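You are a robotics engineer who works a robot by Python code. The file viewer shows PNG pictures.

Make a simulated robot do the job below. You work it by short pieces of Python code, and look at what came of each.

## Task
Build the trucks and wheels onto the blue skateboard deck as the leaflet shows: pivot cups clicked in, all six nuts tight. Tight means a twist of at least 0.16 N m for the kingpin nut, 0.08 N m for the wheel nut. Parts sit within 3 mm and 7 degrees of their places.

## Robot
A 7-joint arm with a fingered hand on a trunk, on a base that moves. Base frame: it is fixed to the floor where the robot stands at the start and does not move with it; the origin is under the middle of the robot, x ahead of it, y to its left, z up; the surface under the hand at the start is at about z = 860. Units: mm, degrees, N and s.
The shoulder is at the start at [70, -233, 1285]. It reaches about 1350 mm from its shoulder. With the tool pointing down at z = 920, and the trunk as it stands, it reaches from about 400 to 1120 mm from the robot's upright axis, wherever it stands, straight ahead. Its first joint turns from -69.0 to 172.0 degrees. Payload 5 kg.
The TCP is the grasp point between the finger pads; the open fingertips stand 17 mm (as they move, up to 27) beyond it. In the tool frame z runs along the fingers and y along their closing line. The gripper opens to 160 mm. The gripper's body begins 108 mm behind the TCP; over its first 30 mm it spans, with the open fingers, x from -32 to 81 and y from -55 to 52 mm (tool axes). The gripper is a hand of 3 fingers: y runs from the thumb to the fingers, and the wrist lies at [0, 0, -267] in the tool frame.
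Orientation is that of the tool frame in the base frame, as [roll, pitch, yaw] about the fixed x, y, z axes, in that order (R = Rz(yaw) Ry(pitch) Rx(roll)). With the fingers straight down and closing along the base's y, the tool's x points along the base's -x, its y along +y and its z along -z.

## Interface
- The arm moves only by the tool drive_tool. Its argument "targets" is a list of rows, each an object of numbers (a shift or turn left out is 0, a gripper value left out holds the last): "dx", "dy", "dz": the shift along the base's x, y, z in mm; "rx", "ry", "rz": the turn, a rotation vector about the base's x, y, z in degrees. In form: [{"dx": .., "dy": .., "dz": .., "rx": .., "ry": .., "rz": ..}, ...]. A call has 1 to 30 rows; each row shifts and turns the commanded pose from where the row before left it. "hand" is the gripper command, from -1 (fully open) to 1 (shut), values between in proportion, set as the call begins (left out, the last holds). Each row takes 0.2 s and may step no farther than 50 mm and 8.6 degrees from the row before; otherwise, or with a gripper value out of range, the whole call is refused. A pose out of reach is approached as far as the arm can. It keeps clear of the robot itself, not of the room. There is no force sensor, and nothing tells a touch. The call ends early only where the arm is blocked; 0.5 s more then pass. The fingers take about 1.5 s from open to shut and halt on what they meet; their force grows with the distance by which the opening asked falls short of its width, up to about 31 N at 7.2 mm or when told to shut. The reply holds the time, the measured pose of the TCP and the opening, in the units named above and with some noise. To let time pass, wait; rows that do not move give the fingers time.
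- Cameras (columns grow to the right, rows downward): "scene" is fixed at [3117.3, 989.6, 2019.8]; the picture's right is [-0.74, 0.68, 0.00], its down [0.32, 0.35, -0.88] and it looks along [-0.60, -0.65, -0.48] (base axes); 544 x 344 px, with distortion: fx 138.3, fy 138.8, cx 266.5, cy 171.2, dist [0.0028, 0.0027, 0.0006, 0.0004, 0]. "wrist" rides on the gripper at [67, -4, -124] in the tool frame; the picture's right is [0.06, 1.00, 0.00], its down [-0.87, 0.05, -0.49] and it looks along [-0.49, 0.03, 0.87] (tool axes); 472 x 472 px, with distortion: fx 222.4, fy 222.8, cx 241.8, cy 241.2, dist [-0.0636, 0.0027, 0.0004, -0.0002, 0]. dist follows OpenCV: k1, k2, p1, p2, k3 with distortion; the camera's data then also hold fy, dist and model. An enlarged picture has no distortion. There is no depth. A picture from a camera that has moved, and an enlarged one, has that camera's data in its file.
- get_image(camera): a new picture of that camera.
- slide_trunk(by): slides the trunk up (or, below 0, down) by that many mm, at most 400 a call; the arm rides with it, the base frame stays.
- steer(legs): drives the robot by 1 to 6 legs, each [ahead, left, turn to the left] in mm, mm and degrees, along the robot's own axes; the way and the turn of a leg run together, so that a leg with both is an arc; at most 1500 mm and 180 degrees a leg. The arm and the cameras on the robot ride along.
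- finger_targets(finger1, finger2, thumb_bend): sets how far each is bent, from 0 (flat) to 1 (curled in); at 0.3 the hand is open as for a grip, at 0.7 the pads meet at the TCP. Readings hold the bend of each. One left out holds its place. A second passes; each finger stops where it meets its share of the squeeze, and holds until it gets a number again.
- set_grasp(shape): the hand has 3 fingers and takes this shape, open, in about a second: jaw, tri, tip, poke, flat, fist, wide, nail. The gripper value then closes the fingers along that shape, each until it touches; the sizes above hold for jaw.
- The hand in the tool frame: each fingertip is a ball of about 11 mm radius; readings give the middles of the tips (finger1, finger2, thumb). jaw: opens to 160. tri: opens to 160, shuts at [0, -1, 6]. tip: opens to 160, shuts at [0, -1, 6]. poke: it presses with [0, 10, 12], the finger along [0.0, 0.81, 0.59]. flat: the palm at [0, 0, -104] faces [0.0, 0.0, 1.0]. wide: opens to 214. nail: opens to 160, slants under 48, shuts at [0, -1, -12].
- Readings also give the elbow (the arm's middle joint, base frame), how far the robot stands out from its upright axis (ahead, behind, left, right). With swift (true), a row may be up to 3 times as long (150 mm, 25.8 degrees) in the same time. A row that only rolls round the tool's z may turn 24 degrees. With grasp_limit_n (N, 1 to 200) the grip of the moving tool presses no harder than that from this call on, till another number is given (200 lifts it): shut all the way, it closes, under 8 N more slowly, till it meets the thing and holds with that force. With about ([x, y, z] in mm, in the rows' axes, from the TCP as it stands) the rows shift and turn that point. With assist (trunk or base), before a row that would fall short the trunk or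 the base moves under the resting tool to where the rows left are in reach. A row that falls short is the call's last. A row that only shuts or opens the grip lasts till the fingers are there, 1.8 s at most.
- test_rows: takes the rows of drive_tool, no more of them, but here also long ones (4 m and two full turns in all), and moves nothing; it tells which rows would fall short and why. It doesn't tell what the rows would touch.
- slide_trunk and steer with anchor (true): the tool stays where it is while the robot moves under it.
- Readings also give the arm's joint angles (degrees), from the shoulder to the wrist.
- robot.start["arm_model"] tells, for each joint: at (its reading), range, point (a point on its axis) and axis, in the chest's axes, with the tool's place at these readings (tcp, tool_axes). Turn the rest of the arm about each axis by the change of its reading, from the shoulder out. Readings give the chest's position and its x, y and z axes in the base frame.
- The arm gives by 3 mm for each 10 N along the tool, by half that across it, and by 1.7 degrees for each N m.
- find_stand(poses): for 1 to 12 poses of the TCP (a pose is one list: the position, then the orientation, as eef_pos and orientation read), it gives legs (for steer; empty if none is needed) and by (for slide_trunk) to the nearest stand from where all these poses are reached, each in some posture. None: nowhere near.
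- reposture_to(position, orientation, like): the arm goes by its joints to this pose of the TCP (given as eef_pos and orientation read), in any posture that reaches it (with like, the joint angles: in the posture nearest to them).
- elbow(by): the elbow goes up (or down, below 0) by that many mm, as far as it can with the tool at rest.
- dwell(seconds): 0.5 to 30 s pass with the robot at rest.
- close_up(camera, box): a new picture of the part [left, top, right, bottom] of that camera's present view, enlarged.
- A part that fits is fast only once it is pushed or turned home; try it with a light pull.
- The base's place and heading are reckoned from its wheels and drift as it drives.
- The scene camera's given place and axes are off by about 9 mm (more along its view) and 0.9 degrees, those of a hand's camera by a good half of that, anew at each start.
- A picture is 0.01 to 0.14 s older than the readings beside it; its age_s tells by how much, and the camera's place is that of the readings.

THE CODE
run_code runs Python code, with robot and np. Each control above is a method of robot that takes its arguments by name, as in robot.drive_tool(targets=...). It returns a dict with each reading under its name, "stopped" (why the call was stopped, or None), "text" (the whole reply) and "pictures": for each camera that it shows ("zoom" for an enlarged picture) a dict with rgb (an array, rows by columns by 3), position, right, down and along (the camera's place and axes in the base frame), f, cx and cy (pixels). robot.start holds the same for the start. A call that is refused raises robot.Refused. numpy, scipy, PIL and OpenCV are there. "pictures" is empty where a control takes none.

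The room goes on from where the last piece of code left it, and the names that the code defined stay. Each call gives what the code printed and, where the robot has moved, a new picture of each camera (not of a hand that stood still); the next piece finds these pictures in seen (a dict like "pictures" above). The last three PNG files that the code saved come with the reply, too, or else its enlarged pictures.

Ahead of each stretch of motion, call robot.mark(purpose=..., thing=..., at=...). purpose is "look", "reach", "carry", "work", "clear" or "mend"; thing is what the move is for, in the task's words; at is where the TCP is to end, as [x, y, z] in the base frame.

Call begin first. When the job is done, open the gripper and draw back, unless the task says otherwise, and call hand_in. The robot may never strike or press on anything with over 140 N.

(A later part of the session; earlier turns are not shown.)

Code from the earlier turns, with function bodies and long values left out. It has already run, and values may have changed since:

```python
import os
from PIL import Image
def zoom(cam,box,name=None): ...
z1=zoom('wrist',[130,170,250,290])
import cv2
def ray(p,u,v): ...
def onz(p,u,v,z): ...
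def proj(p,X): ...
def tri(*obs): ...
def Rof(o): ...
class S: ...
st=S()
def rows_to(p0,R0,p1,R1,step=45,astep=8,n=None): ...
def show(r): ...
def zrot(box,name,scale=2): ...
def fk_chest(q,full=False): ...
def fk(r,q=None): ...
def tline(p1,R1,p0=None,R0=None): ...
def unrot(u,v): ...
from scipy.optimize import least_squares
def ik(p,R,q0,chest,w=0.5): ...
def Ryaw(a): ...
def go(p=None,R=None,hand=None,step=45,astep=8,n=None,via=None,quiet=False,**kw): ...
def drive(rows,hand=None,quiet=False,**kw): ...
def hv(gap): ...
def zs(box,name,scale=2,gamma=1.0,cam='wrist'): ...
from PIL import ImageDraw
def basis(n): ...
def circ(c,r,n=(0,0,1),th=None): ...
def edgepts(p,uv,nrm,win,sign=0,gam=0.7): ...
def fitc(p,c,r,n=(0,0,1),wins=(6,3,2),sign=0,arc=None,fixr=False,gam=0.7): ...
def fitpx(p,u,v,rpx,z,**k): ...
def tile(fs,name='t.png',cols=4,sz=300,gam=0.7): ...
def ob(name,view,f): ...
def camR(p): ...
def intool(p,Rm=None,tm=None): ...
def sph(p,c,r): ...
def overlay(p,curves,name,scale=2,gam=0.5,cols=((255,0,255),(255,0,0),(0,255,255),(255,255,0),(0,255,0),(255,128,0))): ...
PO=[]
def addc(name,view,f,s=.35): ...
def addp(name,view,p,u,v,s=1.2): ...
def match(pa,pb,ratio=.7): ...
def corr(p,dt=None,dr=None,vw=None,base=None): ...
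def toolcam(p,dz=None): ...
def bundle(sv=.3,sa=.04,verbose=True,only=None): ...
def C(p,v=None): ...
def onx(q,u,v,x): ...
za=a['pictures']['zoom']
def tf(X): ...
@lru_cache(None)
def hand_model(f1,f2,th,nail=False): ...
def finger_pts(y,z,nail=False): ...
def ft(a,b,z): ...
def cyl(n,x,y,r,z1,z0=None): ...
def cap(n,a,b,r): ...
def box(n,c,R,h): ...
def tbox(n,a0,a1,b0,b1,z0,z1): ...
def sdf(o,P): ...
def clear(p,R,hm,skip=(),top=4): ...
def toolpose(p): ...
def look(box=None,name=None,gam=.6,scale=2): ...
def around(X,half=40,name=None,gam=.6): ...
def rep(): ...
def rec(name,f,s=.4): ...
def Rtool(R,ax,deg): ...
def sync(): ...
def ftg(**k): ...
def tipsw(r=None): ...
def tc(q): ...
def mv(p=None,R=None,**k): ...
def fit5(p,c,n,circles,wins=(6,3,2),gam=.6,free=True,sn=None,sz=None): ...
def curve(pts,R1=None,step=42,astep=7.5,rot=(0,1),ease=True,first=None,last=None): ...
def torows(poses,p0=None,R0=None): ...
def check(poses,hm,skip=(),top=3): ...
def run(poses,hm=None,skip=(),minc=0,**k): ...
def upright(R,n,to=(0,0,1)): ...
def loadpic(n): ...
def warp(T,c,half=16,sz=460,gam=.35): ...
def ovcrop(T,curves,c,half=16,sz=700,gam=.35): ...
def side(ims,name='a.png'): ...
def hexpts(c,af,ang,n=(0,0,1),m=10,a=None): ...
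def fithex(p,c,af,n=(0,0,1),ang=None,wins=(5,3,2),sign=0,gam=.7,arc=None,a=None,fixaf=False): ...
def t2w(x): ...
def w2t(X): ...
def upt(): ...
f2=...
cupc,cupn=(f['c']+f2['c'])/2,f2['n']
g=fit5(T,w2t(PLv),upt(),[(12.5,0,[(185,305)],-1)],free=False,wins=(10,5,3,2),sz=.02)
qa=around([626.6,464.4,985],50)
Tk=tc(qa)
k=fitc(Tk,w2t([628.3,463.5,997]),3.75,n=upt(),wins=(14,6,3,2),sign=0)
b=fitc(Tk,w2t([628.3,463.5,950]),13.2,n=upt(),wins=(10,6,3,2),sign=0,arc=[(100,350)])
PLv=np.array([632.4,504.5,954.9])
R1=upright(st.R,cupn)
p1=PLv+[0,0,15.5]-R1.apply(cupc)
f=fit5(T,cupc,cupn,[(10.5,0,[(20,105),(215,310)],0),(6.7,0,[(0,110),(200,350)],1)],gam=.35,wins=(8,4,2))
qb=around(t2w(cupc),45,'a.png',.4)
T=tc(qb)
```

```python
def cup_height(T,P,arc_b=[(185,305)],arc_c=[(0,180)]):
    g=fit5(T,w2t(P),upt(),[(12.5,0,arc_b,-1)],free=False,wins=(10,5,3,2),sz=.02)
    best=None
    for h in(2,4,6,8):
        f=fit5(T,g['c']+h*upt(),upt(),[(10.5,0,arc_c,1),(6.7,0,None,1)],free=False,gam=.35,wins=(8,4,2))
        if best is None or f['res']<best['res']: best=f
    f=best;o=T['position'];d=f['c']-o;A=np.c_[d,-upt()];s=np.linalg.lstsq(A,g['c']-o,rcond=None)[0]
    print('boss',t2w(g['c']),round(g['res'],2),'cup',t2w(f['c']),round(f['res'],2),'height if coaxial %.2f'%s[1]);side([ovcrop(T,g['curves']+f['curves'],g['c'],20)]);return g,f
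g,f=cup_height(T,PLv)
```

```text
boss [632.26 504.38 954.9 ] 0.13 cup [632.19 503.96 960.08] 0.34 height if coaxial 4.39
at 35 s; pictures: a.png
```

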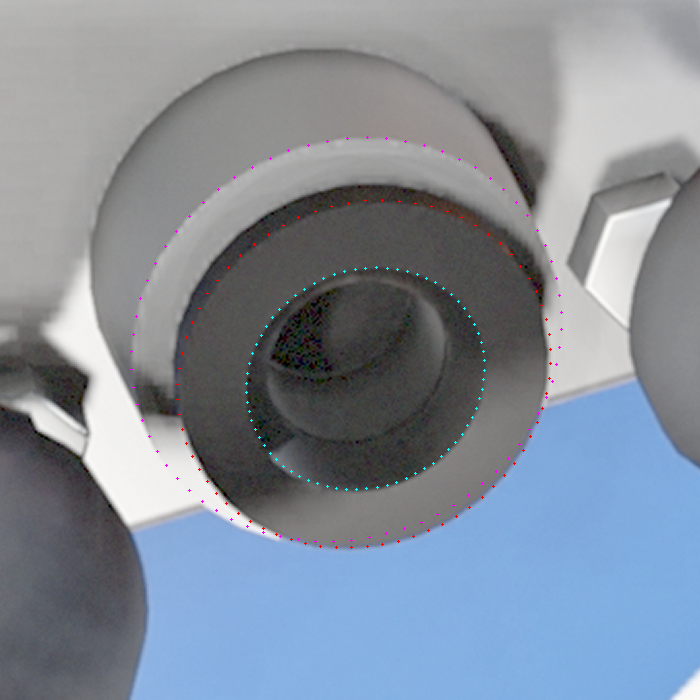

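```python
PLv=np.array([632.3,504.4,954.9]);tp=np.array([15,29.5,6.])
def at(X,tp,R=None): R=st.R if R is None else R;return np.array(X,float)-R.apply(tp)
print(t2w(tp))
pp=at(PLv,tp);robot.mark(purpose='work',thing='pivot cup',at=(pp+[0,0,4]).tolist())
path=[(st.p+[0,0,10],st.R),((st.p+pp)/2*[1,1,0]+[0,0,pp[2]+21],st.R),(pp+[0,0,19],st.R),(pp+[0,0,14],st.R),(pp+[0,0,10],st.R),(pp+[0,0,7],st.R),(pp+[0,0,4],st.R)]
run(path,hand_model((29,6),'curl',(21,-4)),skip=['pivL'],grasp_limit_n=200)
print(st.last['fingertips'],st.last['eef_pos'])
qb=around(PLv,45,'a.png',.4);T=tc(qb)
```

```text
[606.25 509.16 965.26]
clear [(1.8, 'plateL', 'f12', 6), (11.8, 'deck', 'f12', 6), (16.1, 'bossL', 'f12', 6)] 7
t 36.8 cmd [665.86 506.38 960.06] meas-cmd [-0.13 -0.34  8.67] rot [ 0.14  1.06 -0.04] gap 40.9 q [97, -2, -112, 87, -62, 18, 24] 
[[15.9, 30.6, 6.0], [-15.7, -25.0, -52.9], [0.1, -21.9, -3.1]] [666.5, 506.4, 968.1]
at 37 s; pictures: scene, wrist, a.png
```

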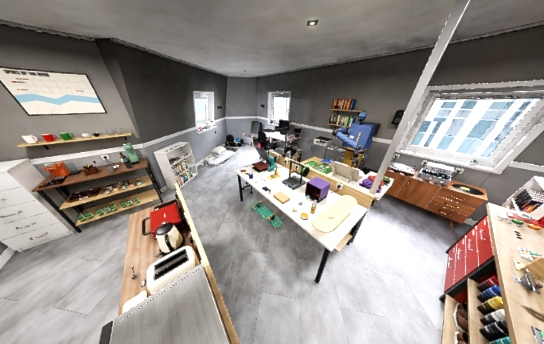

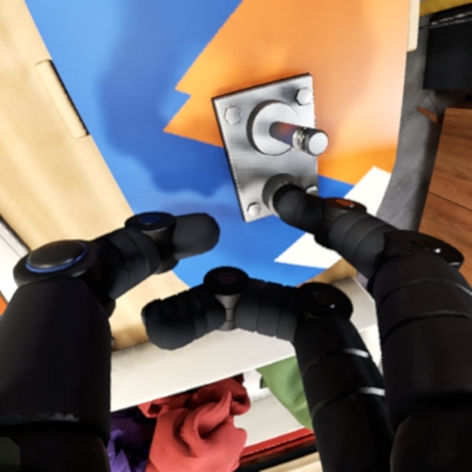

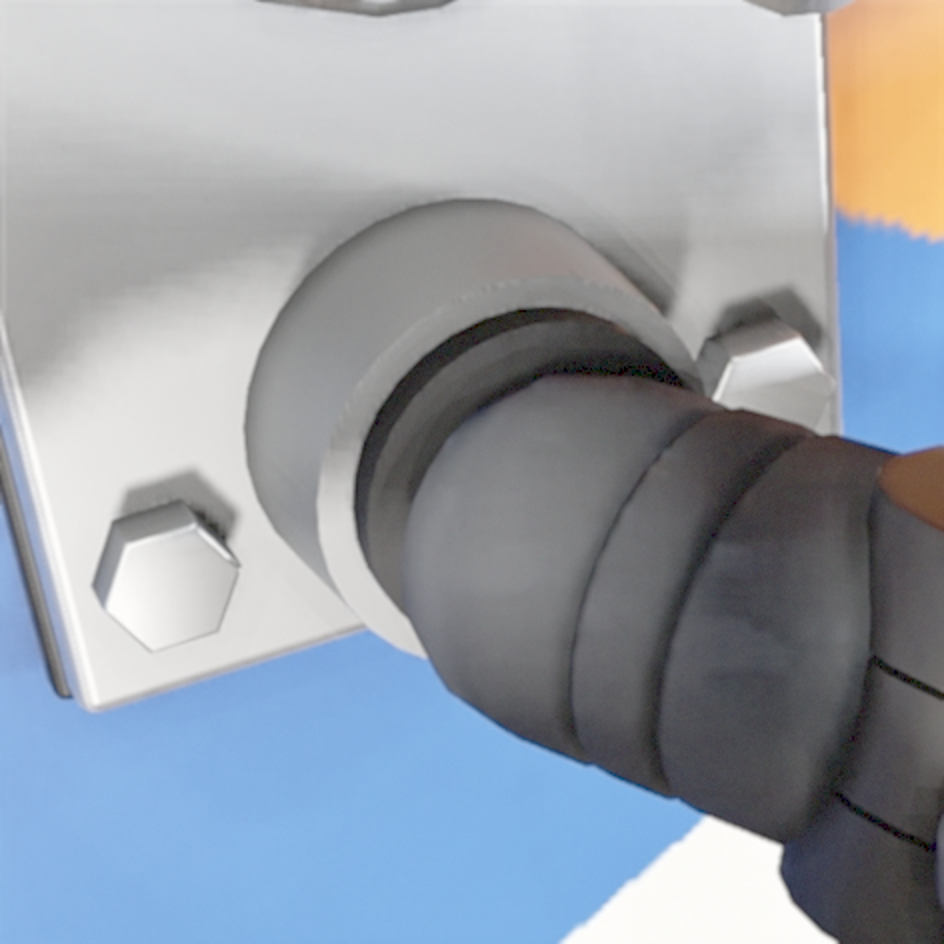

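```python
def coax_h(T,c,n,r,arc,sign,h0=(0,),gam=.5):
    """height along the axis (c,n) at which a circle of radius r fits the edge"""
    o=T['position'];out=[]
    for h in h0:
        for win in(8,4,2):
            th=np.linspace(0,2*np.pi,120,endpoint=False);uv=proj(T,circ(c+h*n,r,n,th));t=proj(T,circ(c+h*n,r,n,th+.01))-uv;nr=np.c_[t[:,1],-t[:,0]];nr/=np.linalg.norm(nr,axis=1)[:,None]
            cc=proj(T,c+h*n);nr*=np.sign(((uv-cc)*nr).sum(1))[:,None];E,ok=edgepts(T,uv,nr,win,sign,gam)
            ang=np.degrees(np.arctan2(uv[:,1]-cc[1],uv[:,0]-cc[0]));m=np.zeros(len(ang),bool)
            for a0,a1 in arc: m|=((ang-a0)%360)<=((a1-a0)%360)
            D=np.array([ray(T,*e)[1] for e in E[ok&m]])
            def f(v): cc=c+v[0]*n;return np.linalg.norm(o+D*(((cc-o)@n)/(D@n))[:,None]-cc,axis=1)-r
            s=least_squares(f,[h],loss='cauchy',f_scale=.08);h=s.x[0]
        out.append((float(np.median(abs(s.fun))),h))
    return min(out)[::-1]
nu=st.mR.inv().apply([0,0,1.]);c0=st.mR.inv().apply(PLv+[0,0,0.6]-st.m)
g=fit5(T,c0,nu,[(12.5,0,[(110,185),(240,300)],0)],free=False,wins=(12,6,3,2),sz=.02);print(g['c'],c0,g['res'])
h,e=coax_h(T,g['c'],nu,10.5,[(170,280)],1,(0,1,2));print('flange underside over boss',h,e)
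h2,e=coax_h(T,g['c'],nu,10.5,[(190,270)],-1,(2,3,4));print('flange top over boss',h2,e)
side([ovcrop(T,g['curves']+[proj(T,circ(g['c']+x*nu,10.5,nu)) for x in(h,h2)],g['c'],20)])
```

```text
[14.46 27.58 18.6 ] [15.22 26.9  18.42] 0.5170729728842537
flange underside over boss 3.0670726375640056 0.15573382027619864
flange top over boss 2.8366166645072393 0.14045134982359198
at 37 s; pictures: a.png
```

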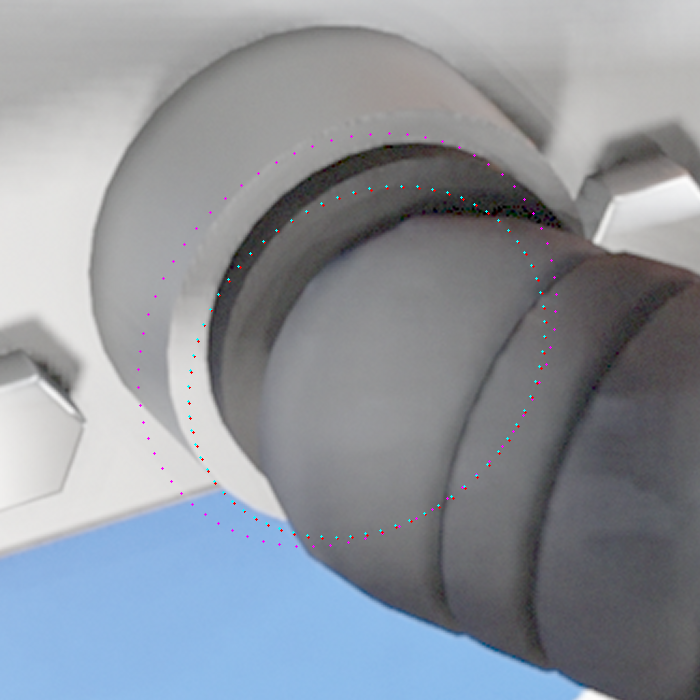

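```python
robot.mark(purpose='clear',thing='pivot cup',at=[665,480,1030])
run(curve([st.p+[0,0,20],[668,488,1035]],Ryaw(70),rot=(.3,1),last=25))
qb=around(PLv,40,'a.png',.4);T=tc(qb)
g,f=cup_height(T,PLv,arc_b=[(120,330)])
```

```text
t 38.1 cmd [ 668.  488. 1035.] meas-cmd [-0.39  1.65  1.45] rot [ 0.29  0.23 -0.24] gap 40.8 q [105, -4, -111, 94, -67, 14, 27] 
boss [632.38 503.83 954.9 ] 0.12 cup [632.24 504.41 956.16] 0.08 height if coaxial 2.81
at 38 s; pictures: scene, wrist, a.png
```

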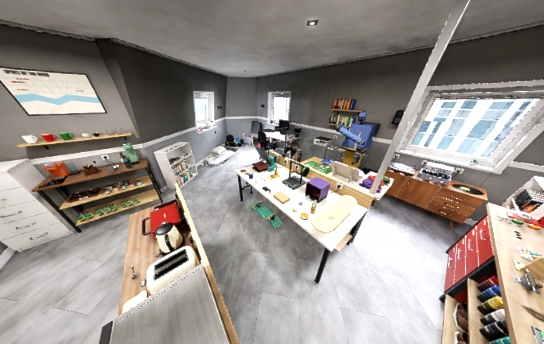

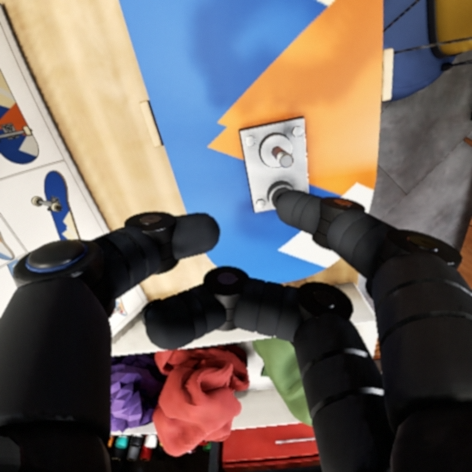

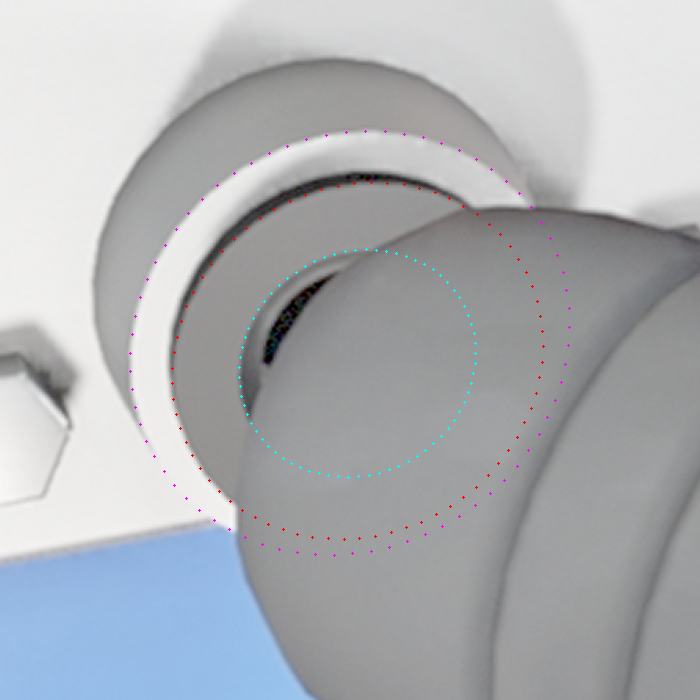

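```python
fl=sorted(os.listdir('pics'));zl=[x[:-4] for x in fl if 'zoom.png' in x];print(zl[-5:])
ims=[]
for nm,nu_,c0 in((zl[-3],None,None),(zl[-2],None,None),(zl[-1],None,None)):
    p=loadpic(nm);T=toolcam(p);m,mR=toolpose(p);nu=mR.inv().apply([0,0,1.]);c0=mR.inv().apply(np.array([631.6,505.2,955.8])-m)
    bb=None
    for dx in(-1.5,0,1.5):
      for dy in(-1.5,0,1.5):
        g=fit5(T,c0+[dx,dy,0],nu,[(12.5,0,[(150,310)],0),(12.5,-12,[(190,290)],1)],free=False,wins=(8,4,2),sz=.02)
        if bb is None or g['res']<bb['res']: bb=g
    g=bb
    h,e=coax_h(T,g['c'],nu,10.5,[(170,290)],1,(0,1,2,3));hb,eb=coax_h(T,g['c'],nu,12.5,[(190,290)],1,(-12,));ht,et=coax_h(T,g['c'],nu,12.5,[(170,290)],0,(0,))
    h2,e2=coax_h(T,g['c'],nu,10.5,[(200,280)],-1,(h+2,),gam=.35)
    print(nm,round(g['res'],2),'boss top',round(ht,2),'base',round(hb,2),'underside',round(h,2),round(e,2),'top',round(h2,2),round(e2,2))
    ims.append(ovcrop(T,g['curves']+[proj(T,circ(g['c']+x*nu,10.5,nu)) for x in(h,h2)],g['c'],18,600,.5))
side(ims)
```

```text
['118_zoom', '123_zoom', '127_zoom', '133_zoom', '139_zoom']
Traceback (most recent call last):
  File "code57", line 12, in <module>
    h,e=coax_h(T,g['c'],nu,10.5,[(170,290)],1,(0,1,2,3));hb,eb=coax_h(T,g['c'],nu,12.5,[(190,290)],1,(-12,));ht,et=coax_h(T,g['c'],nu,12.5,[(170,290)],0,(0,))
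                                                               ~~~~~~^^^^^^^^^^^^^^^^^^^^^^^^^^^^^^^^^^^^^^^
  File "code55", line 13, in coax_h
    s=least_squares(f,[h],loss='cauchy',f_scale=.08);h=s.x[0]
  File "code55", line 12, in f
    def f(v): cc=c+v[0]*n;return np.linalg.norm(o+D*(((cc-o)@n)/(D@n))[:,None]-cc,axis=1)-r
                                                                 ~^~
ValueError: matmul: Input operand 1 has a mismatch in its core dimension 0, with gufunc signature (n?,k),(k,m?)->(n?,m?) (size 3 is different from 0)
at 38 s; pictures: none, as the robot has not moved
```

```python
def rectify(T,c,n,a=None,half=16,sz=600,gam=.5):
    n=np.array(n,float);a=T['right']-n*(T['right']@n) if a is None else np.array(a,float)-n*(np.array(a,float)@n);a/=np.linalg.norm(a);b=np.cross(a,n)
    s=(np.arange(sz)+.5-sz/2)*2*half/sz;X=c+s[None,:,None]*a+s[:,None,None]*b;uv=proj(T,X.reshape(-1,3)).reshape(sz,sz,2).astype(np.float32)
    return Image.fromarray(cv2.remap((255*(T['rgb']/255.)**gam).astype(np.uint8),uv[...,0],uv[...,1],cv2.INTER_CUBIC))
ims=[]
for nm in zl[-3:]:
    p=loadpic(nm);T=toolcam(p);m,mR=toolpose(p);nu=mR.inv().apply([0,0,1.]);c0=mR.inv().apply(np.array([631.6,505.2,955.8])-m)
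    v=T['position']-c0;vh=v-nu*(v@nu);print(nm,'tan',np.linalg.norm(vh)/(v@nu))
    im=rectify(T,c0,nu,a=vh,half=20,sz=600);d=ImageDraw.Draw(im)
    for k in range(41): d.line([k*15,590 if k%5 else 575,k*15,600],fill=(255,0,0))
    ims.append(im)
side(ims)
```

```text
127_zoom tan 0.5089499041338853
133_zoom tan 0.616523145428989
139_zoom tan 0.38072123160620525
at 38 s; pictures: a.png
```

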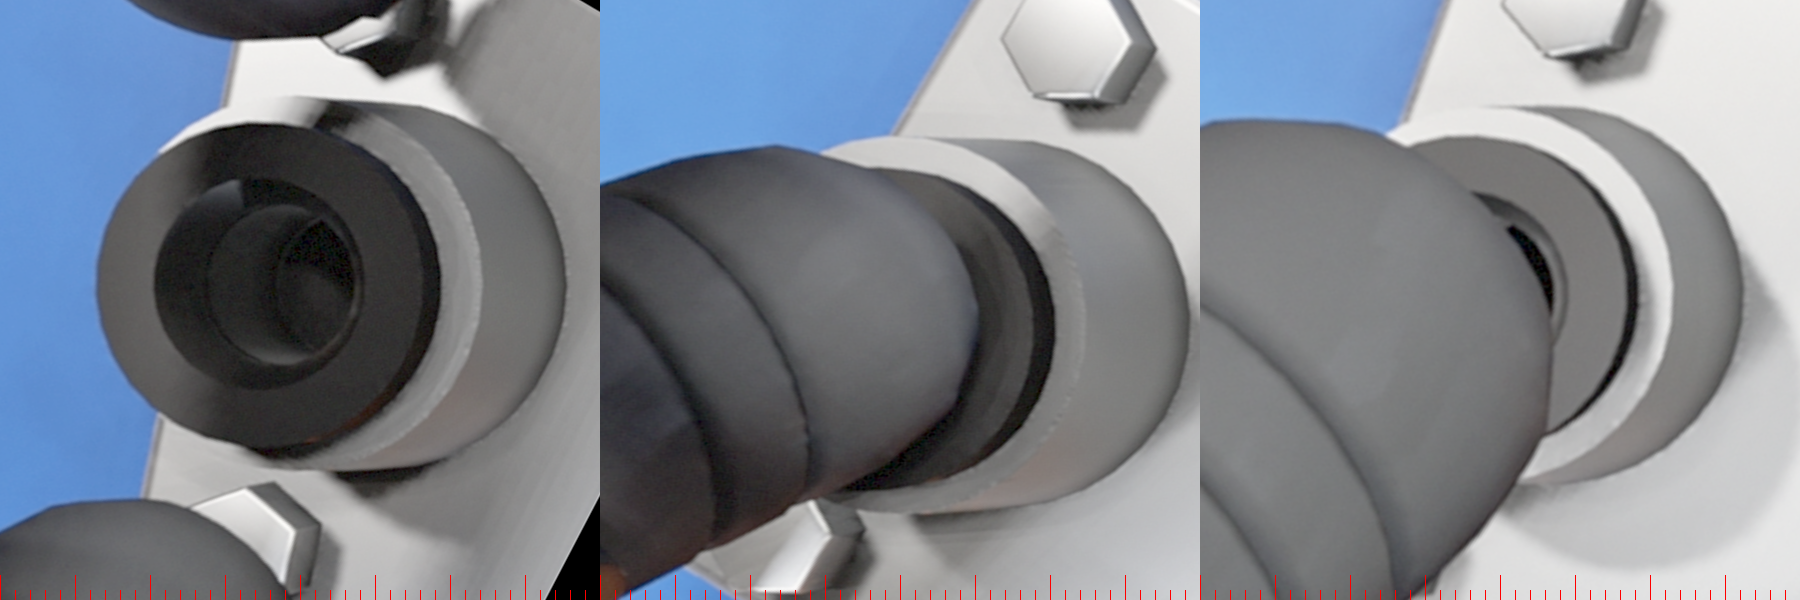

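```python
ZF=867.8
WS=dict(A=(736.7,-203.9),B=(812.6,-217.5),C=(878.3,-214.8),D=(759.2,51))
hmN=hand_model((30.5,-12.3),(30.5,-12.3),(30.5,-12.3),True)
for n,xy in WS.items():
    out=[]
    for yaw in range(-180,180,5):
        R=Ryaw(yaw);p=np.r_[xy,ZF+1.5]-R.apply([0,-1,0]);c=clear(p,R,hmN,['floor','bench'],1)[0];out.append((c[0],yaw,c[1],c[2]))
    print(n,sorted(out,reverse=True)[:7])
```

```text
A [(-8.0, -50, 'wallR', 'th2'), (-8.2, -55, 'wallN', 'th2'), (-9.0, -45, 'wallR', 'th2'), (-9.2, -60, 'wallN', 'th2'), (-9.3, 150, 'wallN', 'f22'), (-9.3, -155, 'wallR', 'f22'), (-9.3, -160, 'wallR', 'f12')]
B [(-2.9, -90, 'wnutA', 'th2'), (-3.1, -75, 'wnutA', 'th2'), (-3.5, -85, 'wnutA', 'th2'), (-3.6, -80, 'wnutA', 'th2'), (-3.9, -95, 'wallR', 'f22'), (-4.2, 85, 'wnutA', 'f12'), (-5.2, 80, 'wnutA', 'f12')]
C [(2.7, 65, 'knutA', 'th2'), (1.2, 90, 'wallR', 'f12'), (1.2, -100, 'wallR', 'f22'), (0.9, 70, 'knutA', 'th2'), (0.3, 85, 'knutA', 'th2'), (0.2, -95, 'knutA', 'f22'), (0.0, 75, 'knutA', 'th2')]
D [(-4.8, 10, 'wallN', 'f12'), (-6.1, 175, 'knutB', 'f22'), (-7.1, 170, 'wheelB', 'th1'), (-7.2, 15, 'wallN', 'f12'), (-8.2, -180, 'knutB', 'f22'), (-8.4, -155, 'knutB', 'f22'), (-8.4, -160, 'knutB', 'f22')]
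at 38 s; pictures: none, as the robot has not moved
```

```python
robot.mark(purpose='reach',thing='washer',at=[878,-215,869])
r=robot.set_grasp(shape='nail');st.last=r
Rw=Ryaw(65)
run(curve([[760,250,1030],[860,-130,990],[878,-212,935]],Rw,last=15),hmN,minc=5,hand=hv(37))
print(st.last['fingertips'])
qa=look([60,20,420,380],'a.png',.7)
```

```text
clear [(36.4, 'kingL', 'f12', 0), (57.3, 'wallR', 'th2', 19), (59.7, 'wheelC', 'th2', 19)] 20
t 43.7 cmd [ 878. -212.  935.] meas-cmd [0.54 0.17 0.47] rot [ 0.35  0.27 -0.06] gap 36.9 q [99, 43, -123, 76, -65, 13, -31] 
[[14.7, 29.2, -12.7], [-14.5, 28.7, -12.0], [0.5, -31.1, -12.6]]
at 44 s; pictures: scene, wrist, a.png
```

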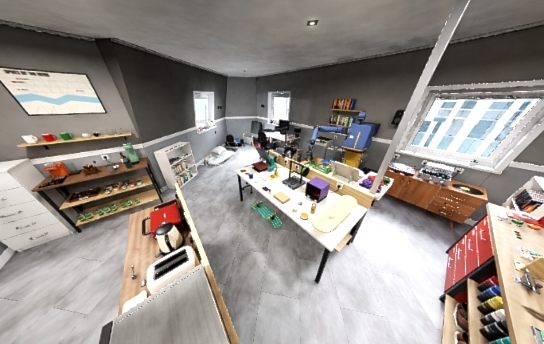

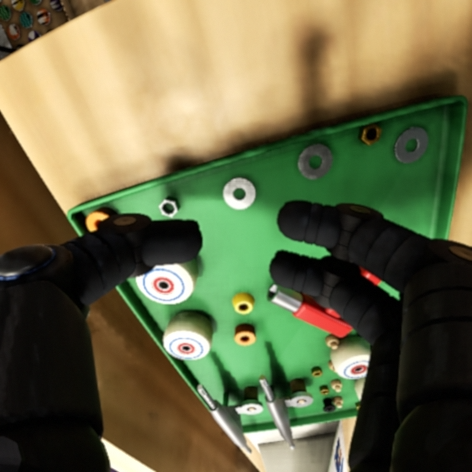

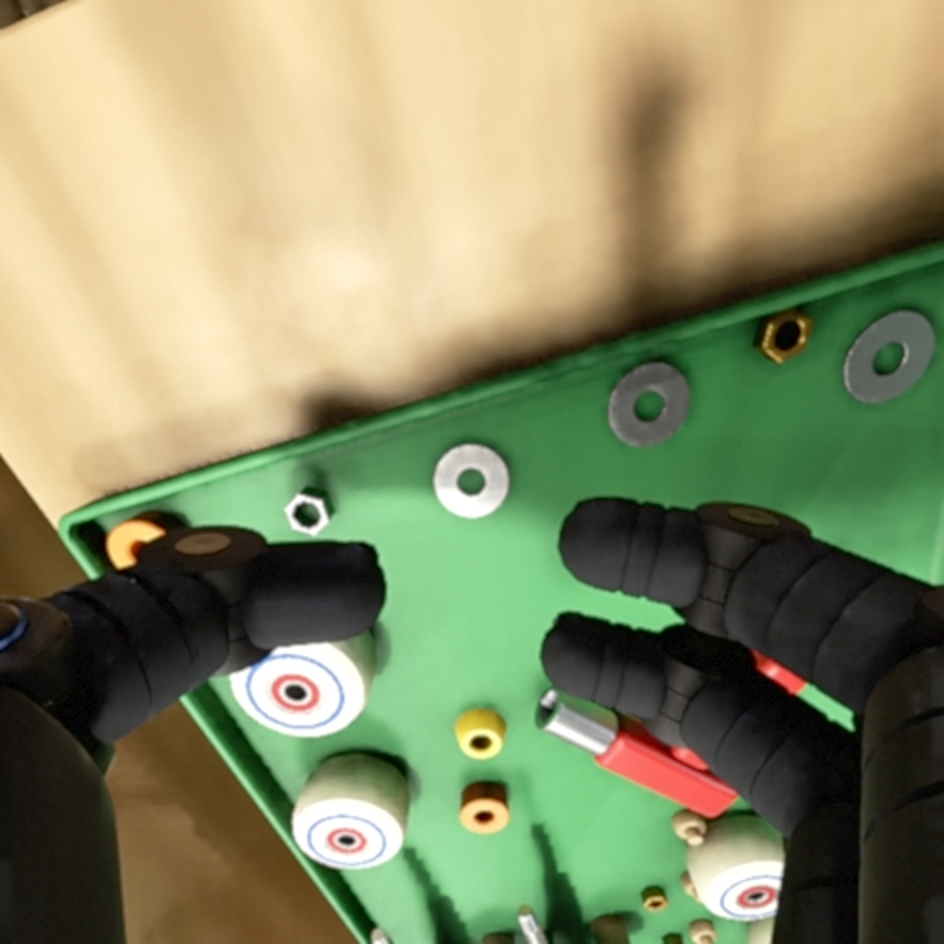

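```python
Z1=C(z1,'w0');ZA=C(za,'w0');fs=[]
def both(n,f0,raw0,X,r,**k):
    PO.append((n,'w0',raw0,proj(f0['p'],f0['c']),.5));q=around(X,40);f=fitc(q,X,r,**k);rec(n,f);fs.append((n,f));print(n,f['c'],round(f['r'],2),round(f['res'],2));return f
for n,uv,rp in(('A',(98,101),27),('B',(90,235),25),('C',(109,336),23)):
    f0=fitpx(Z1,*uv,rp,869.4);both('wash'+n,f0,z1,f0['c'],13.5,wins=(14,8,4,2))
f0=fitpx(Z1,377,438,17,884,wins=(3,2,1.5),arc=[(0,180)]);both('bushA',f0,z1,f0['c'],12.5,wins=(14,8,4,2),arc=[(0,180)])
f0=fitpx(Z1,304,408,7,880,wins=(3,2,1.5),sign=1);both('coneA',f0,z1,f0['c'],5.2,wins=(14,8,4,2),sign=1)
f0=fitpx(ZA,88,318,16,900,wins=(2,1.5),sign=1);both('whC',f0,za,f0['c'],18.3,wins=(10,6,3,2),sign=1)
f0=fitpx(ZA,155,335,15,900,wins=(2,1.5),sign=1);both('whD',f0,za,f0['c'],18.3,wins=(10,6,3,2),sign=1)
tile(fs)
qk=around([936,-226,878],40);qw=around([769,-223,876],40);qo=around([997,-236,884],40);qt=around([870,-100,880],60)
side([Image.fromarray(x['rgb']) for x in(qk,qw,qo,qt)],'u.png')
```

```text
washA [ 735.34 -203.77  869.4 ] 13.64 0.11
washB [ 811.87 -217.35  869.4 ] 13.61 0.12
washC [ 878.11 -214.56  869.4 ] 13.48 0.17
bushA [932.89 -55.97 884.  ] 12.3 0.37
coneA [ 917.52 -101.    880.  ] 5.17 0.1
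whC [ 967.47 -170.55  900.  ] 18.64 0.17
whD [991.75 -83.84 900.  ] 18.68 0.19
at 44 s; pictures: t.png, u.png
```

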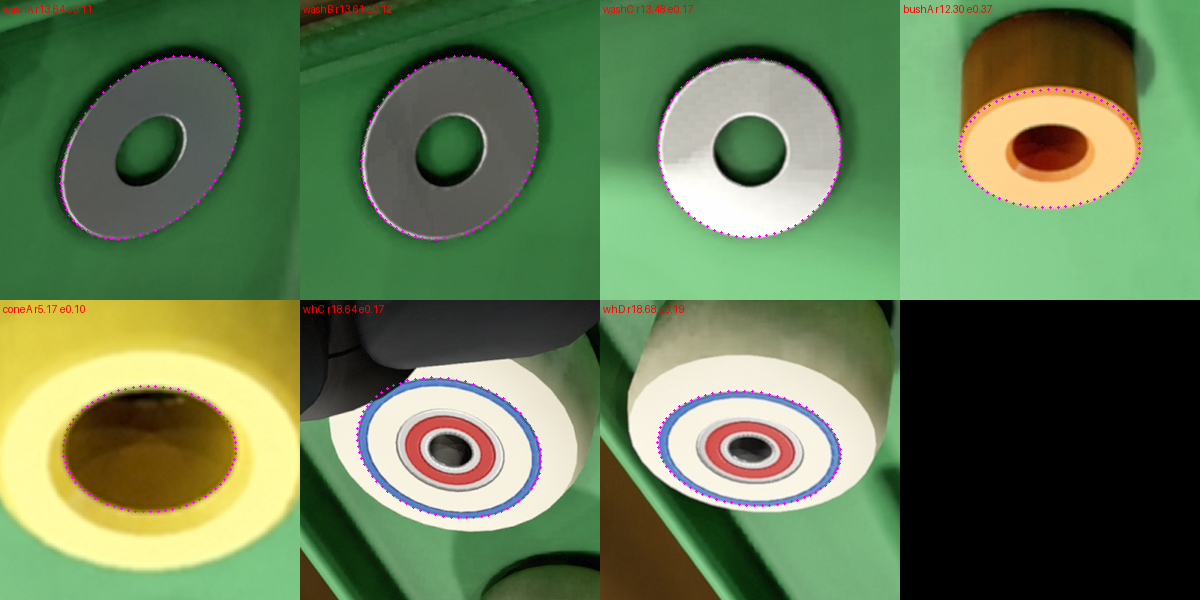

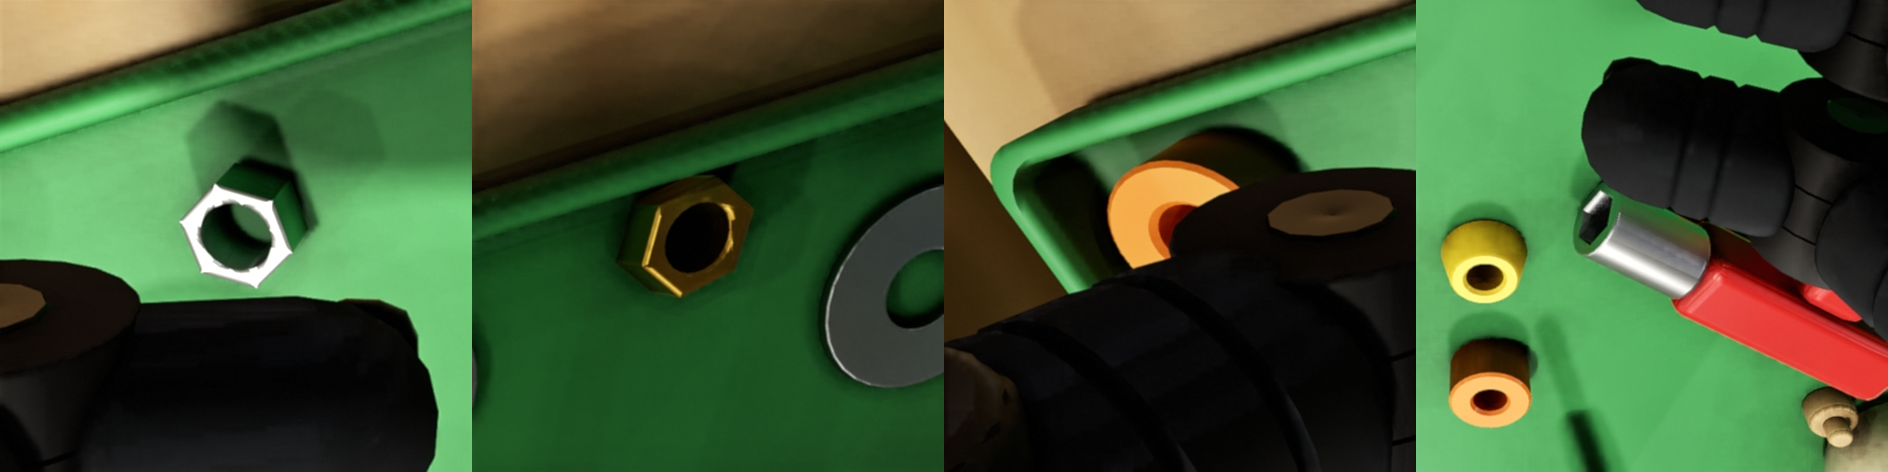

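```python
g=fithex(qk,onz(qk,241,235,879),14.3,wins=(8,4,2),sign=-1);print('knutA',g['c'],g['af'],g['ang'],g['sc']);rec('knutA',g,.8);addp('knutA','w0',z1,97,421)
g2=fithex(qw,onz(qw,224,237,876),12.7,wins=(6,3,2),arc=[(-70,110)]);print('wnutA',g2['c'],g2['af'],g2['ang'],g2['sc']);PO.append(('wnutA',qw['view'],qw['raw'],np.array([225,237.]),1.5));addp('wnutA','w0',z1,63,164)
g3_=fitc(qo,onz(qo,232,216,884),12.5,wins=(10,5,3),arc=[(130,330)],sign=-1);print('bushB',g3_['c'],g3_['r']);rec('bushB',g3_,1.);addp('bushB','w0',za,44,324)
side([ovcrop(qk,g['curves'],g['c'],14,400),ovcrop(qw,g2['curves'],g2['c'],14,400),ovcrop(qo,[proj(qo,circ(g3_['c'],g3_['r']))],g3_['c'],20,400)])
bundle(.6,.12,only=['washA','washB','washC','washD','knutA','wnutA','bushA','bushB','coneA','whC','whD','Lpiv','Lking','cupA','whBblue'])
V=st.view
for z in(880,883): print(z,[tf(onz(C(q['raw'],V),u,v,z))[:2].round(1) for q,u,v in((qk,10,130),(qk,440,8),(qw,10,215),(qw,450,70),(qo,120,133),(qo,400,42),(qo,75,205),(qo,125,275))])
Z1=C(z1,'w0');print([tf(onz(Z1,u,v,882))[:2].round(1) for u,v in((31,80),(39,250),(50,450))])
Image.fromarray(z1['rgb'][:,:160]).resize((480,1416),Image.BICUBIC).save('u.png')
```

```text
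knutA [ 936.31 -227.34  879.  ] 13.352293761381654 51.27453806421311 50
wnutA [ 769.05 -224.29  876.  ] 13.163541846005156 37.08173142989497 30
bushB [ 995.4  -240.07  884.  ] 12.7973361574673
dt [-8.06  0.98  8.39] +- [0.84 0.98 1.2 ] dr [ 0.34  0.18 -0.39] +- [0.12 0.1  0.11] base [-0.73  0.22 -0.05] rms 0.25 cost 11.6
  w1 [-0.06  0.08 -0.17  0.04  0.01 -0.  ]
  w2 [ 0.22 -0.14  0.27  0.01 -0.08  0.02]
  w3 [-0.03 -0.04 -0.16 -0.02 -0.    0.02]
  v14 [ 0.77  0.41 -0.19 -0.01 -0.03 -0.01]
  v15 [-1.12 -0.22  0.08 -0.01  0.05  0.02]
  v20 [-0.09  0.05 -0.15 -0.01  0.02  0.01]
  Lking [627.05 464.86 997.06] +- [0.79 0.75 2.12] [('v14', 0.3), ('w2', 0.2), ('w1', 0.1), ('v15', 0.1)]
  Lpiv [630.72 505.77 954.86] +- [0.82 0.84 2.11] [('w1', 0.1), ('w2', 0.1), ('v14', 0.0)]
  bushA [932.39 -55.78 883.55] +- [1.07 0.99 1.6 ] [('w0', 0.0), ('v20', 0.0)]
  bushB [ 999.08 -239.    878.5 ] +- [2.53 1.18 3.11] [('v20', 0.1), ('w0', 1.4)]
  coneA [ 916.93 -101.1   879.87] +- [1.03 0.99 1.57] [('w0', 0.3), ('v20', 0.1)]
  cupA [869.52 162.56 883.51] +- [0.93 0.82 1.48] [('w3', 0.4), ('w0', 0.4), ('w1', 0.3), ('v7', 0.4)]
  knutA [ 936.11 -226.95  877.9 ] +- [1.21 1.08 1.93] [('v20', 0.1), ('w0', 0.3)]
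  washA [ 736.4  -204.32  871.2 ] +- [0.99 1.02 1.51] [('w0', 0.0), ('v20', 0.0)]
  washB [ 812.02 -217.79  871.42] +- [0.98 1.02 1.54] [('w0', 0.1), ('v20', 0.0)]
  washC [ 877.32 -215.08  871.55] +- [1.   1.03 1.59] [('w0', 0.0), ('v20', 0.0)]
  washD [759.35  50.68 869.25] +- [0.88 0.89 1.47] [('w0', 0.2), ('w1', 0.2), ('w3', 0.1)]
  whBblue [795.6  128.23 899.63] +- [0.87 0.83 1.46] [('w3', 0.0), ('w0', 0.0)]
  whC [ 965.12 -171.94  902.07] +- [1.21 1.1  1.65] [('w0', 0.6), ('v20', 0.1)]
  whD [988.93 -86.77 902.13] +- [1.24 1.14 1.63] [('w0', 0.6), ('v20', 0.1)]
  wnutA [ 769.16 -224.39  876.62] +- [1.04 1.05 1.62] [('v20', 0.1), ('w0', 0.3)]
880 [array([ 974.2, -167.7]), array([ 912.2, -166.6]), array([ 815.2, -167.9]), array([ 760.3, -169. ]), array([1023.5, -168.2]), array([ 976. , -168.8]), array([1037.6, -160. ]), array([1037.9, -147.4])]
883 [array([ 972.5, -168.1]), array([ 911.6, -167. ]), array([ 816.2, -168.3]), array([ 762.4, -169.4]), array([1021. , -168.6]), array([ 974.3, -169.2]), array([1034.8, -160.6]), array([1035.1, -148.2])]
[array([ 741.6, -167.1]), array([ 835.6, -169.6]), array([ 975.9, -172.4])]
at 44 s; pictures: a.png, u.png
```

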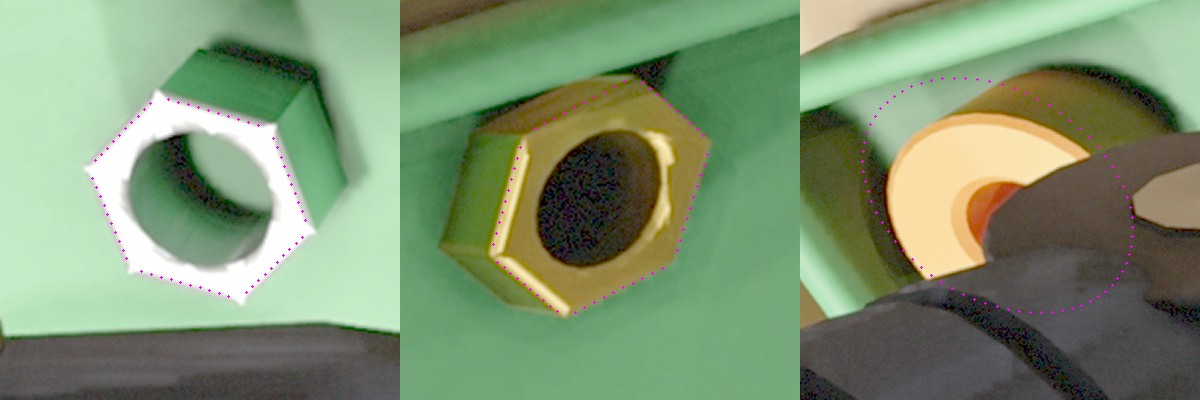

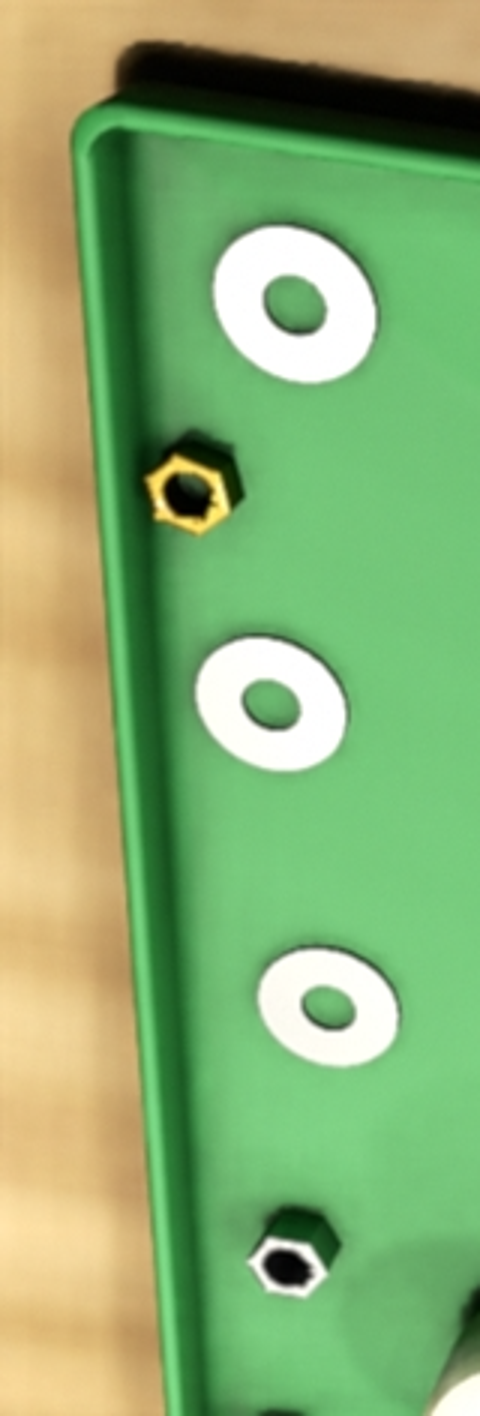

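```python
PO[:]=[o for o in PO if o[0]!='bushB']
tbox('wallR',717,1040,-170.5,-166.5,860,883);tbox('wallF',1034,1038,-170,292,860,883)
cyl('knutA',936.2,-227,8,878);cyl('wnutA',769.1,-224.3,7.4,876.5);cyl('wheelC',965.5,-171.7,27,901);cyl('wheelD',989.5,-86.3,27,901);cyl('bushB',997,-237,12.5,884)
q=around([878,-214.6,869.4],40);Tw=tc(q);fw=fitc(Tw,w2t([878,-214.6,869.4]),13.5,n=upt(),wins=(8,4,2));p_a,R_a=st.p.copy(),st.R;print(t2w(fw['c']),fw['r'])
W=t2w(fw['c'])
for yaw in(60,63,66,69):
    R=Ryaw(yaw);print(yaw,clear(np.r_[W[:2],ZF+1.5]-R.apply([0,-1,0]),R,hmN,['floor','bench'],3))
Rw=Ryaw(64);pw=np.r_[W[:2],886]-Rw.apply([0,-1,0])
run(curve([pw],Rw,step=20,last=8),hmN,minc=3)
q=around(W,55,'a.png');Tw2=tc(q);fw2=fitc(Tw2,w2t(W),13.5,n=upt(),wins=(12,8,4,2));print(t2w(fw2['c']),fw2['r'],fw2['res'])
def two(fa,pa,Ra,fb,pb,Rb):
    """height from the change of size and from parallax between two commanded poses"""
    oa=pa+Ra.apply(fa['p']['position']);ob_=pb+Rb.apply(fb['p']['position']);ca=pa+Ra.apply(fa['c']);cb=pb+Rb.apply(fb['c'])
    ka=fa['r']/(oa[2]-ca[2]);kb=fb['r']/(ob_[2]-cb[2]);z=(ka*oa[2]-kb*ob_[2])/(ka-kb)
    A=np.c_[ca-oa,-(cb-ob_)];s=np.linalg.lstsq(A,ob_-oa,rcond=None)[0];print('z by size %.2f r %.2f'%(z,kb*(ob_[2]-z)),'by parallax',oa+s[0]*(ca-oa),ob_+s[1]*(cb-ob_))
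two(fw,p_a,R_a,fw2,st.p,st.R)
```

```text
[ 877.48 -215.16  869.4 ] 13.414800697079558
60 [(-1.1, 'wallR', 'th1'), (6.2, 'knutA', 'th1'), (39.8, 'wnutA', 'f11')]
63 [(0.3, 'wallR', 'th1'), (4.7, 'knutA', 'th1'), (38.0, 'wnutA', 'f11')]
66 [(2.2, 'wallR', 'th1'), (3.4, 'knutA', 'th2'), (35.8, 'wheelC', 'th1')]
69 [(2.4, 'knutA', 'th2'), (4.3, 'wallR', 'th1'), (32.7, 'wheelC', 'th1')]
clear [(12.7, 'wallR', 'th2', 2), (18.2, 'knutA', 'th2', 2), (18.8, 'floor', 'f12', 2)] 3
t 44.9 cmd [ 876.58 -214.73  886.  ] meas-cmd [-0.31 -0.07 -0.81] rot [-0.11  0.   -0.13] gap 36.9 q [95, 42, -122, 74, -63, 11, -31] 
[ 878.57 -214.96  869.4 ] 13.536613068656951 0.14423547670325967
z by size 873.72 r 13.10 by parallax [ 876.85 -216.62  874.55] [ 877.59 -217.04  874.52]
at 45 s; pictures: scene, wrist, a.png
```

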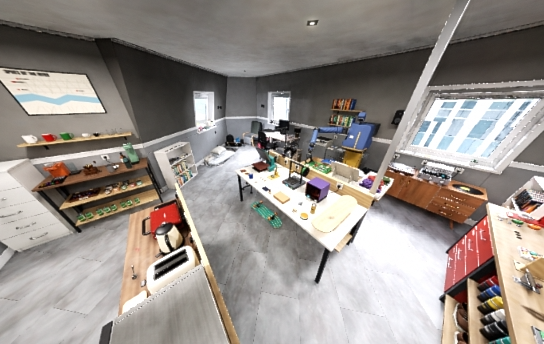

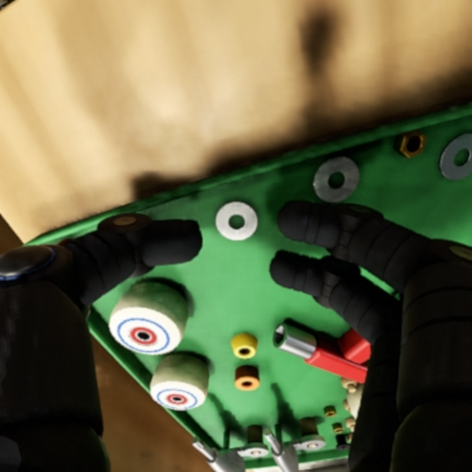

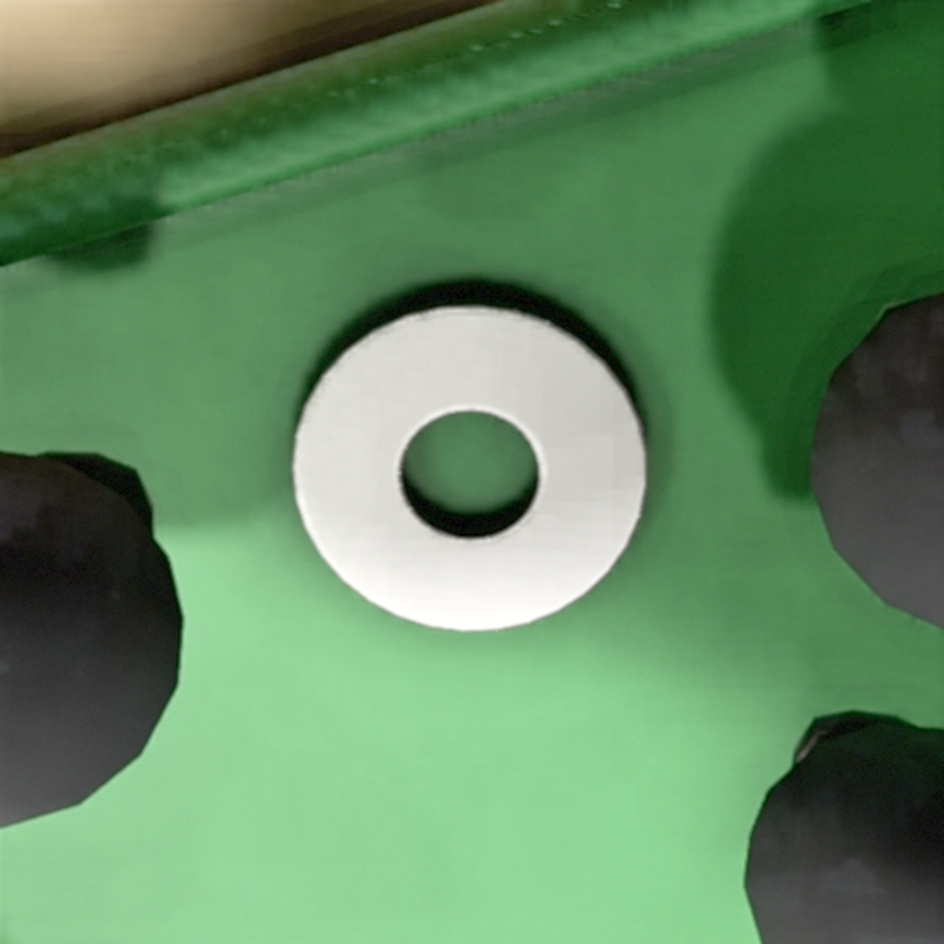

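```python
def wash_t(X=None,c=None,arc=None):
    c=w2t(X) if c is None else c
    q=around(t2w(c),55,'a.png');T=tc(q);f=fitc(T,c,13.5,n=upt(),wins=(12,8,4,2),fixr=True,arc=arc);print('washer in tool',f['c'],'world',t2w(f['c']),round(f['res'],2));return f
W=t2w(fitc(Tw2,fw2['c'],13.5,n=upt(),fixr=True)['c']);print(W)
Rw=Ryaw(66);pw=np.r_[W[:2],867.5]-Rw.apply([0,0.5,0])
run(curve([pw],Rw,step=10,last=4))
print(st.last['fingertips']);f=wash_t(W)
```

```text
[ 878.5  -215.11  869.76]
t 45.7 cmd [ 878.96 -215.31  867.5 ] meas-cmd [-0.64  0.35  0.17] rot [ 0.02  0.12 -0.2 ] gap 36.8 q [94, 42, -123, 72, -61, 11, -33] 
[[14.7, 29.2, -12.7], [-14.5, 28.7, -12.0], [0.0, -29.7, -13.8]]
washer in tool [1.15 0.85 0.04] world [ 877.72 -216.02  867.46] 0.18
at 46 s; pictures: scene, wrist, a.png
```

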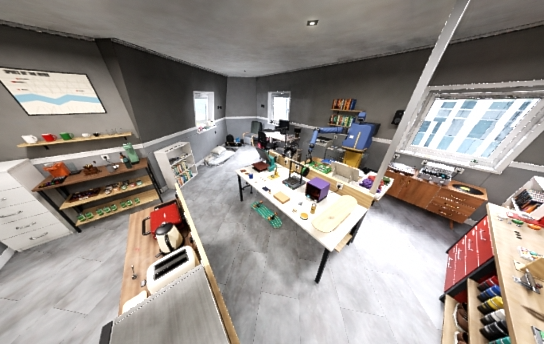

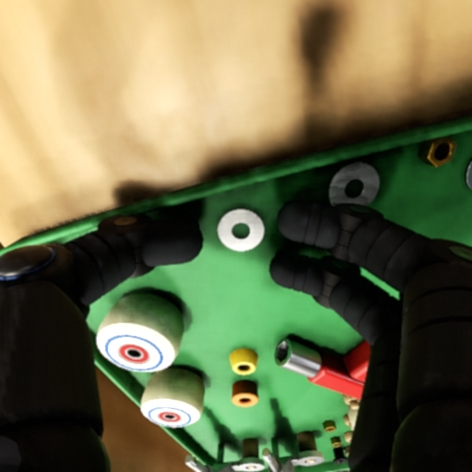

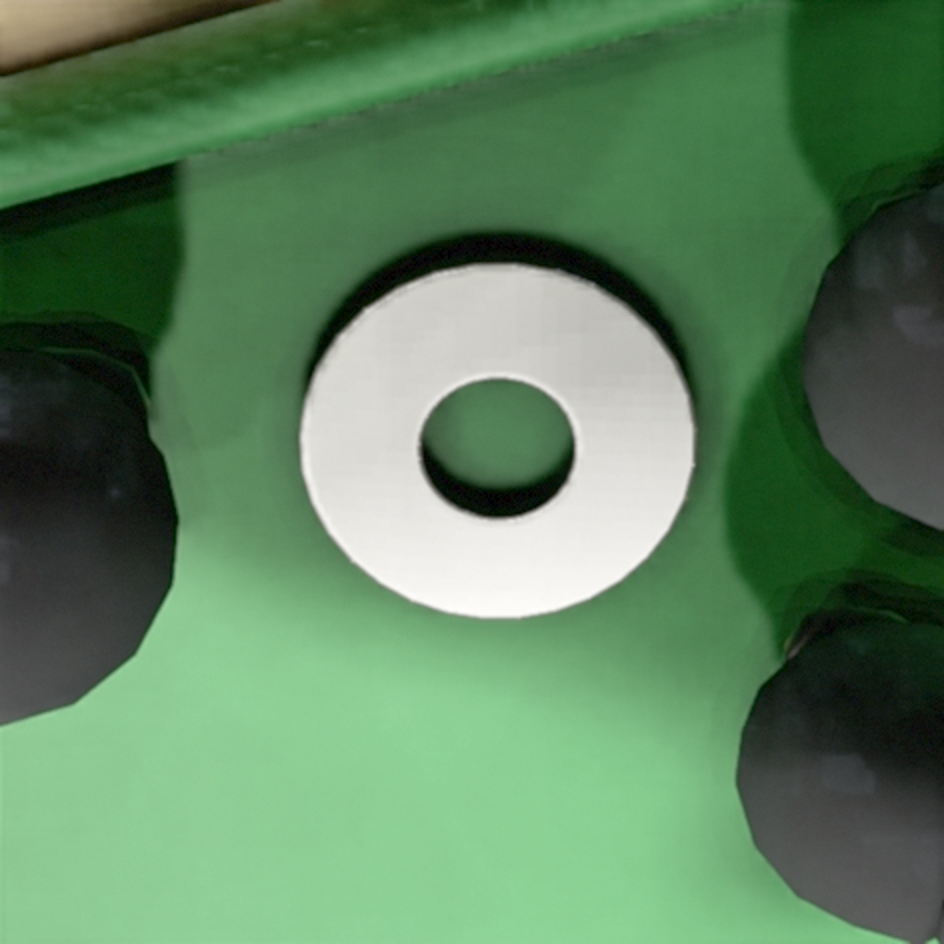

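```python
run([(st.p+st.R.apply([.7,0,0])+[0,0,-1.5],st.R)])
print(st.last['fingertips']);f=wash_t(W)
r=drive([{}],hand=1,grasp_limit_n=5)
f=wash_t(c=f['c'],arc=[(225,315),(60,120)])
```

```text
t 46.1 cmd [ 878.67 -215.95  866.  ] meas-cmd [-0.25  0.4   1.4 ] rot [-0.19 -0.24 -0.03] gap 36.6 q [94, 42, -123, 72, -61, 11, -33] 
[[14.7, 29.2, -12.7], [-14.5, 28.7, -12.0], [0.1, -30.0, -14.1]]
washer in tool [-2.02  1.4  -1.35] world [ 878.21 -213.54  867.35] 0.91
t 47.9 pos [878.5, -215.4, 864.9] ori [179.9, 0.1, -114.3] gap 13.1 stop None
  q [93.3, 41.7, -122.8, 72.2, -61.3, 11.1, -33.1] tips [[14.5, 16.2, -12.3], [-15.4, 15.3, -11.6], [-0.7, -22.3, -13.7]] bend [0.72, 0.73, 0.56]
  cmd [ 878.67 -215.95  866.  ] [-180.    0. -114.]
washer in tool [ 0.67 -0.76 -3.57] world [ 879.09 -216.88  869.57] 0.17
at 48 s; pictures: scene, wrist, a.png
```

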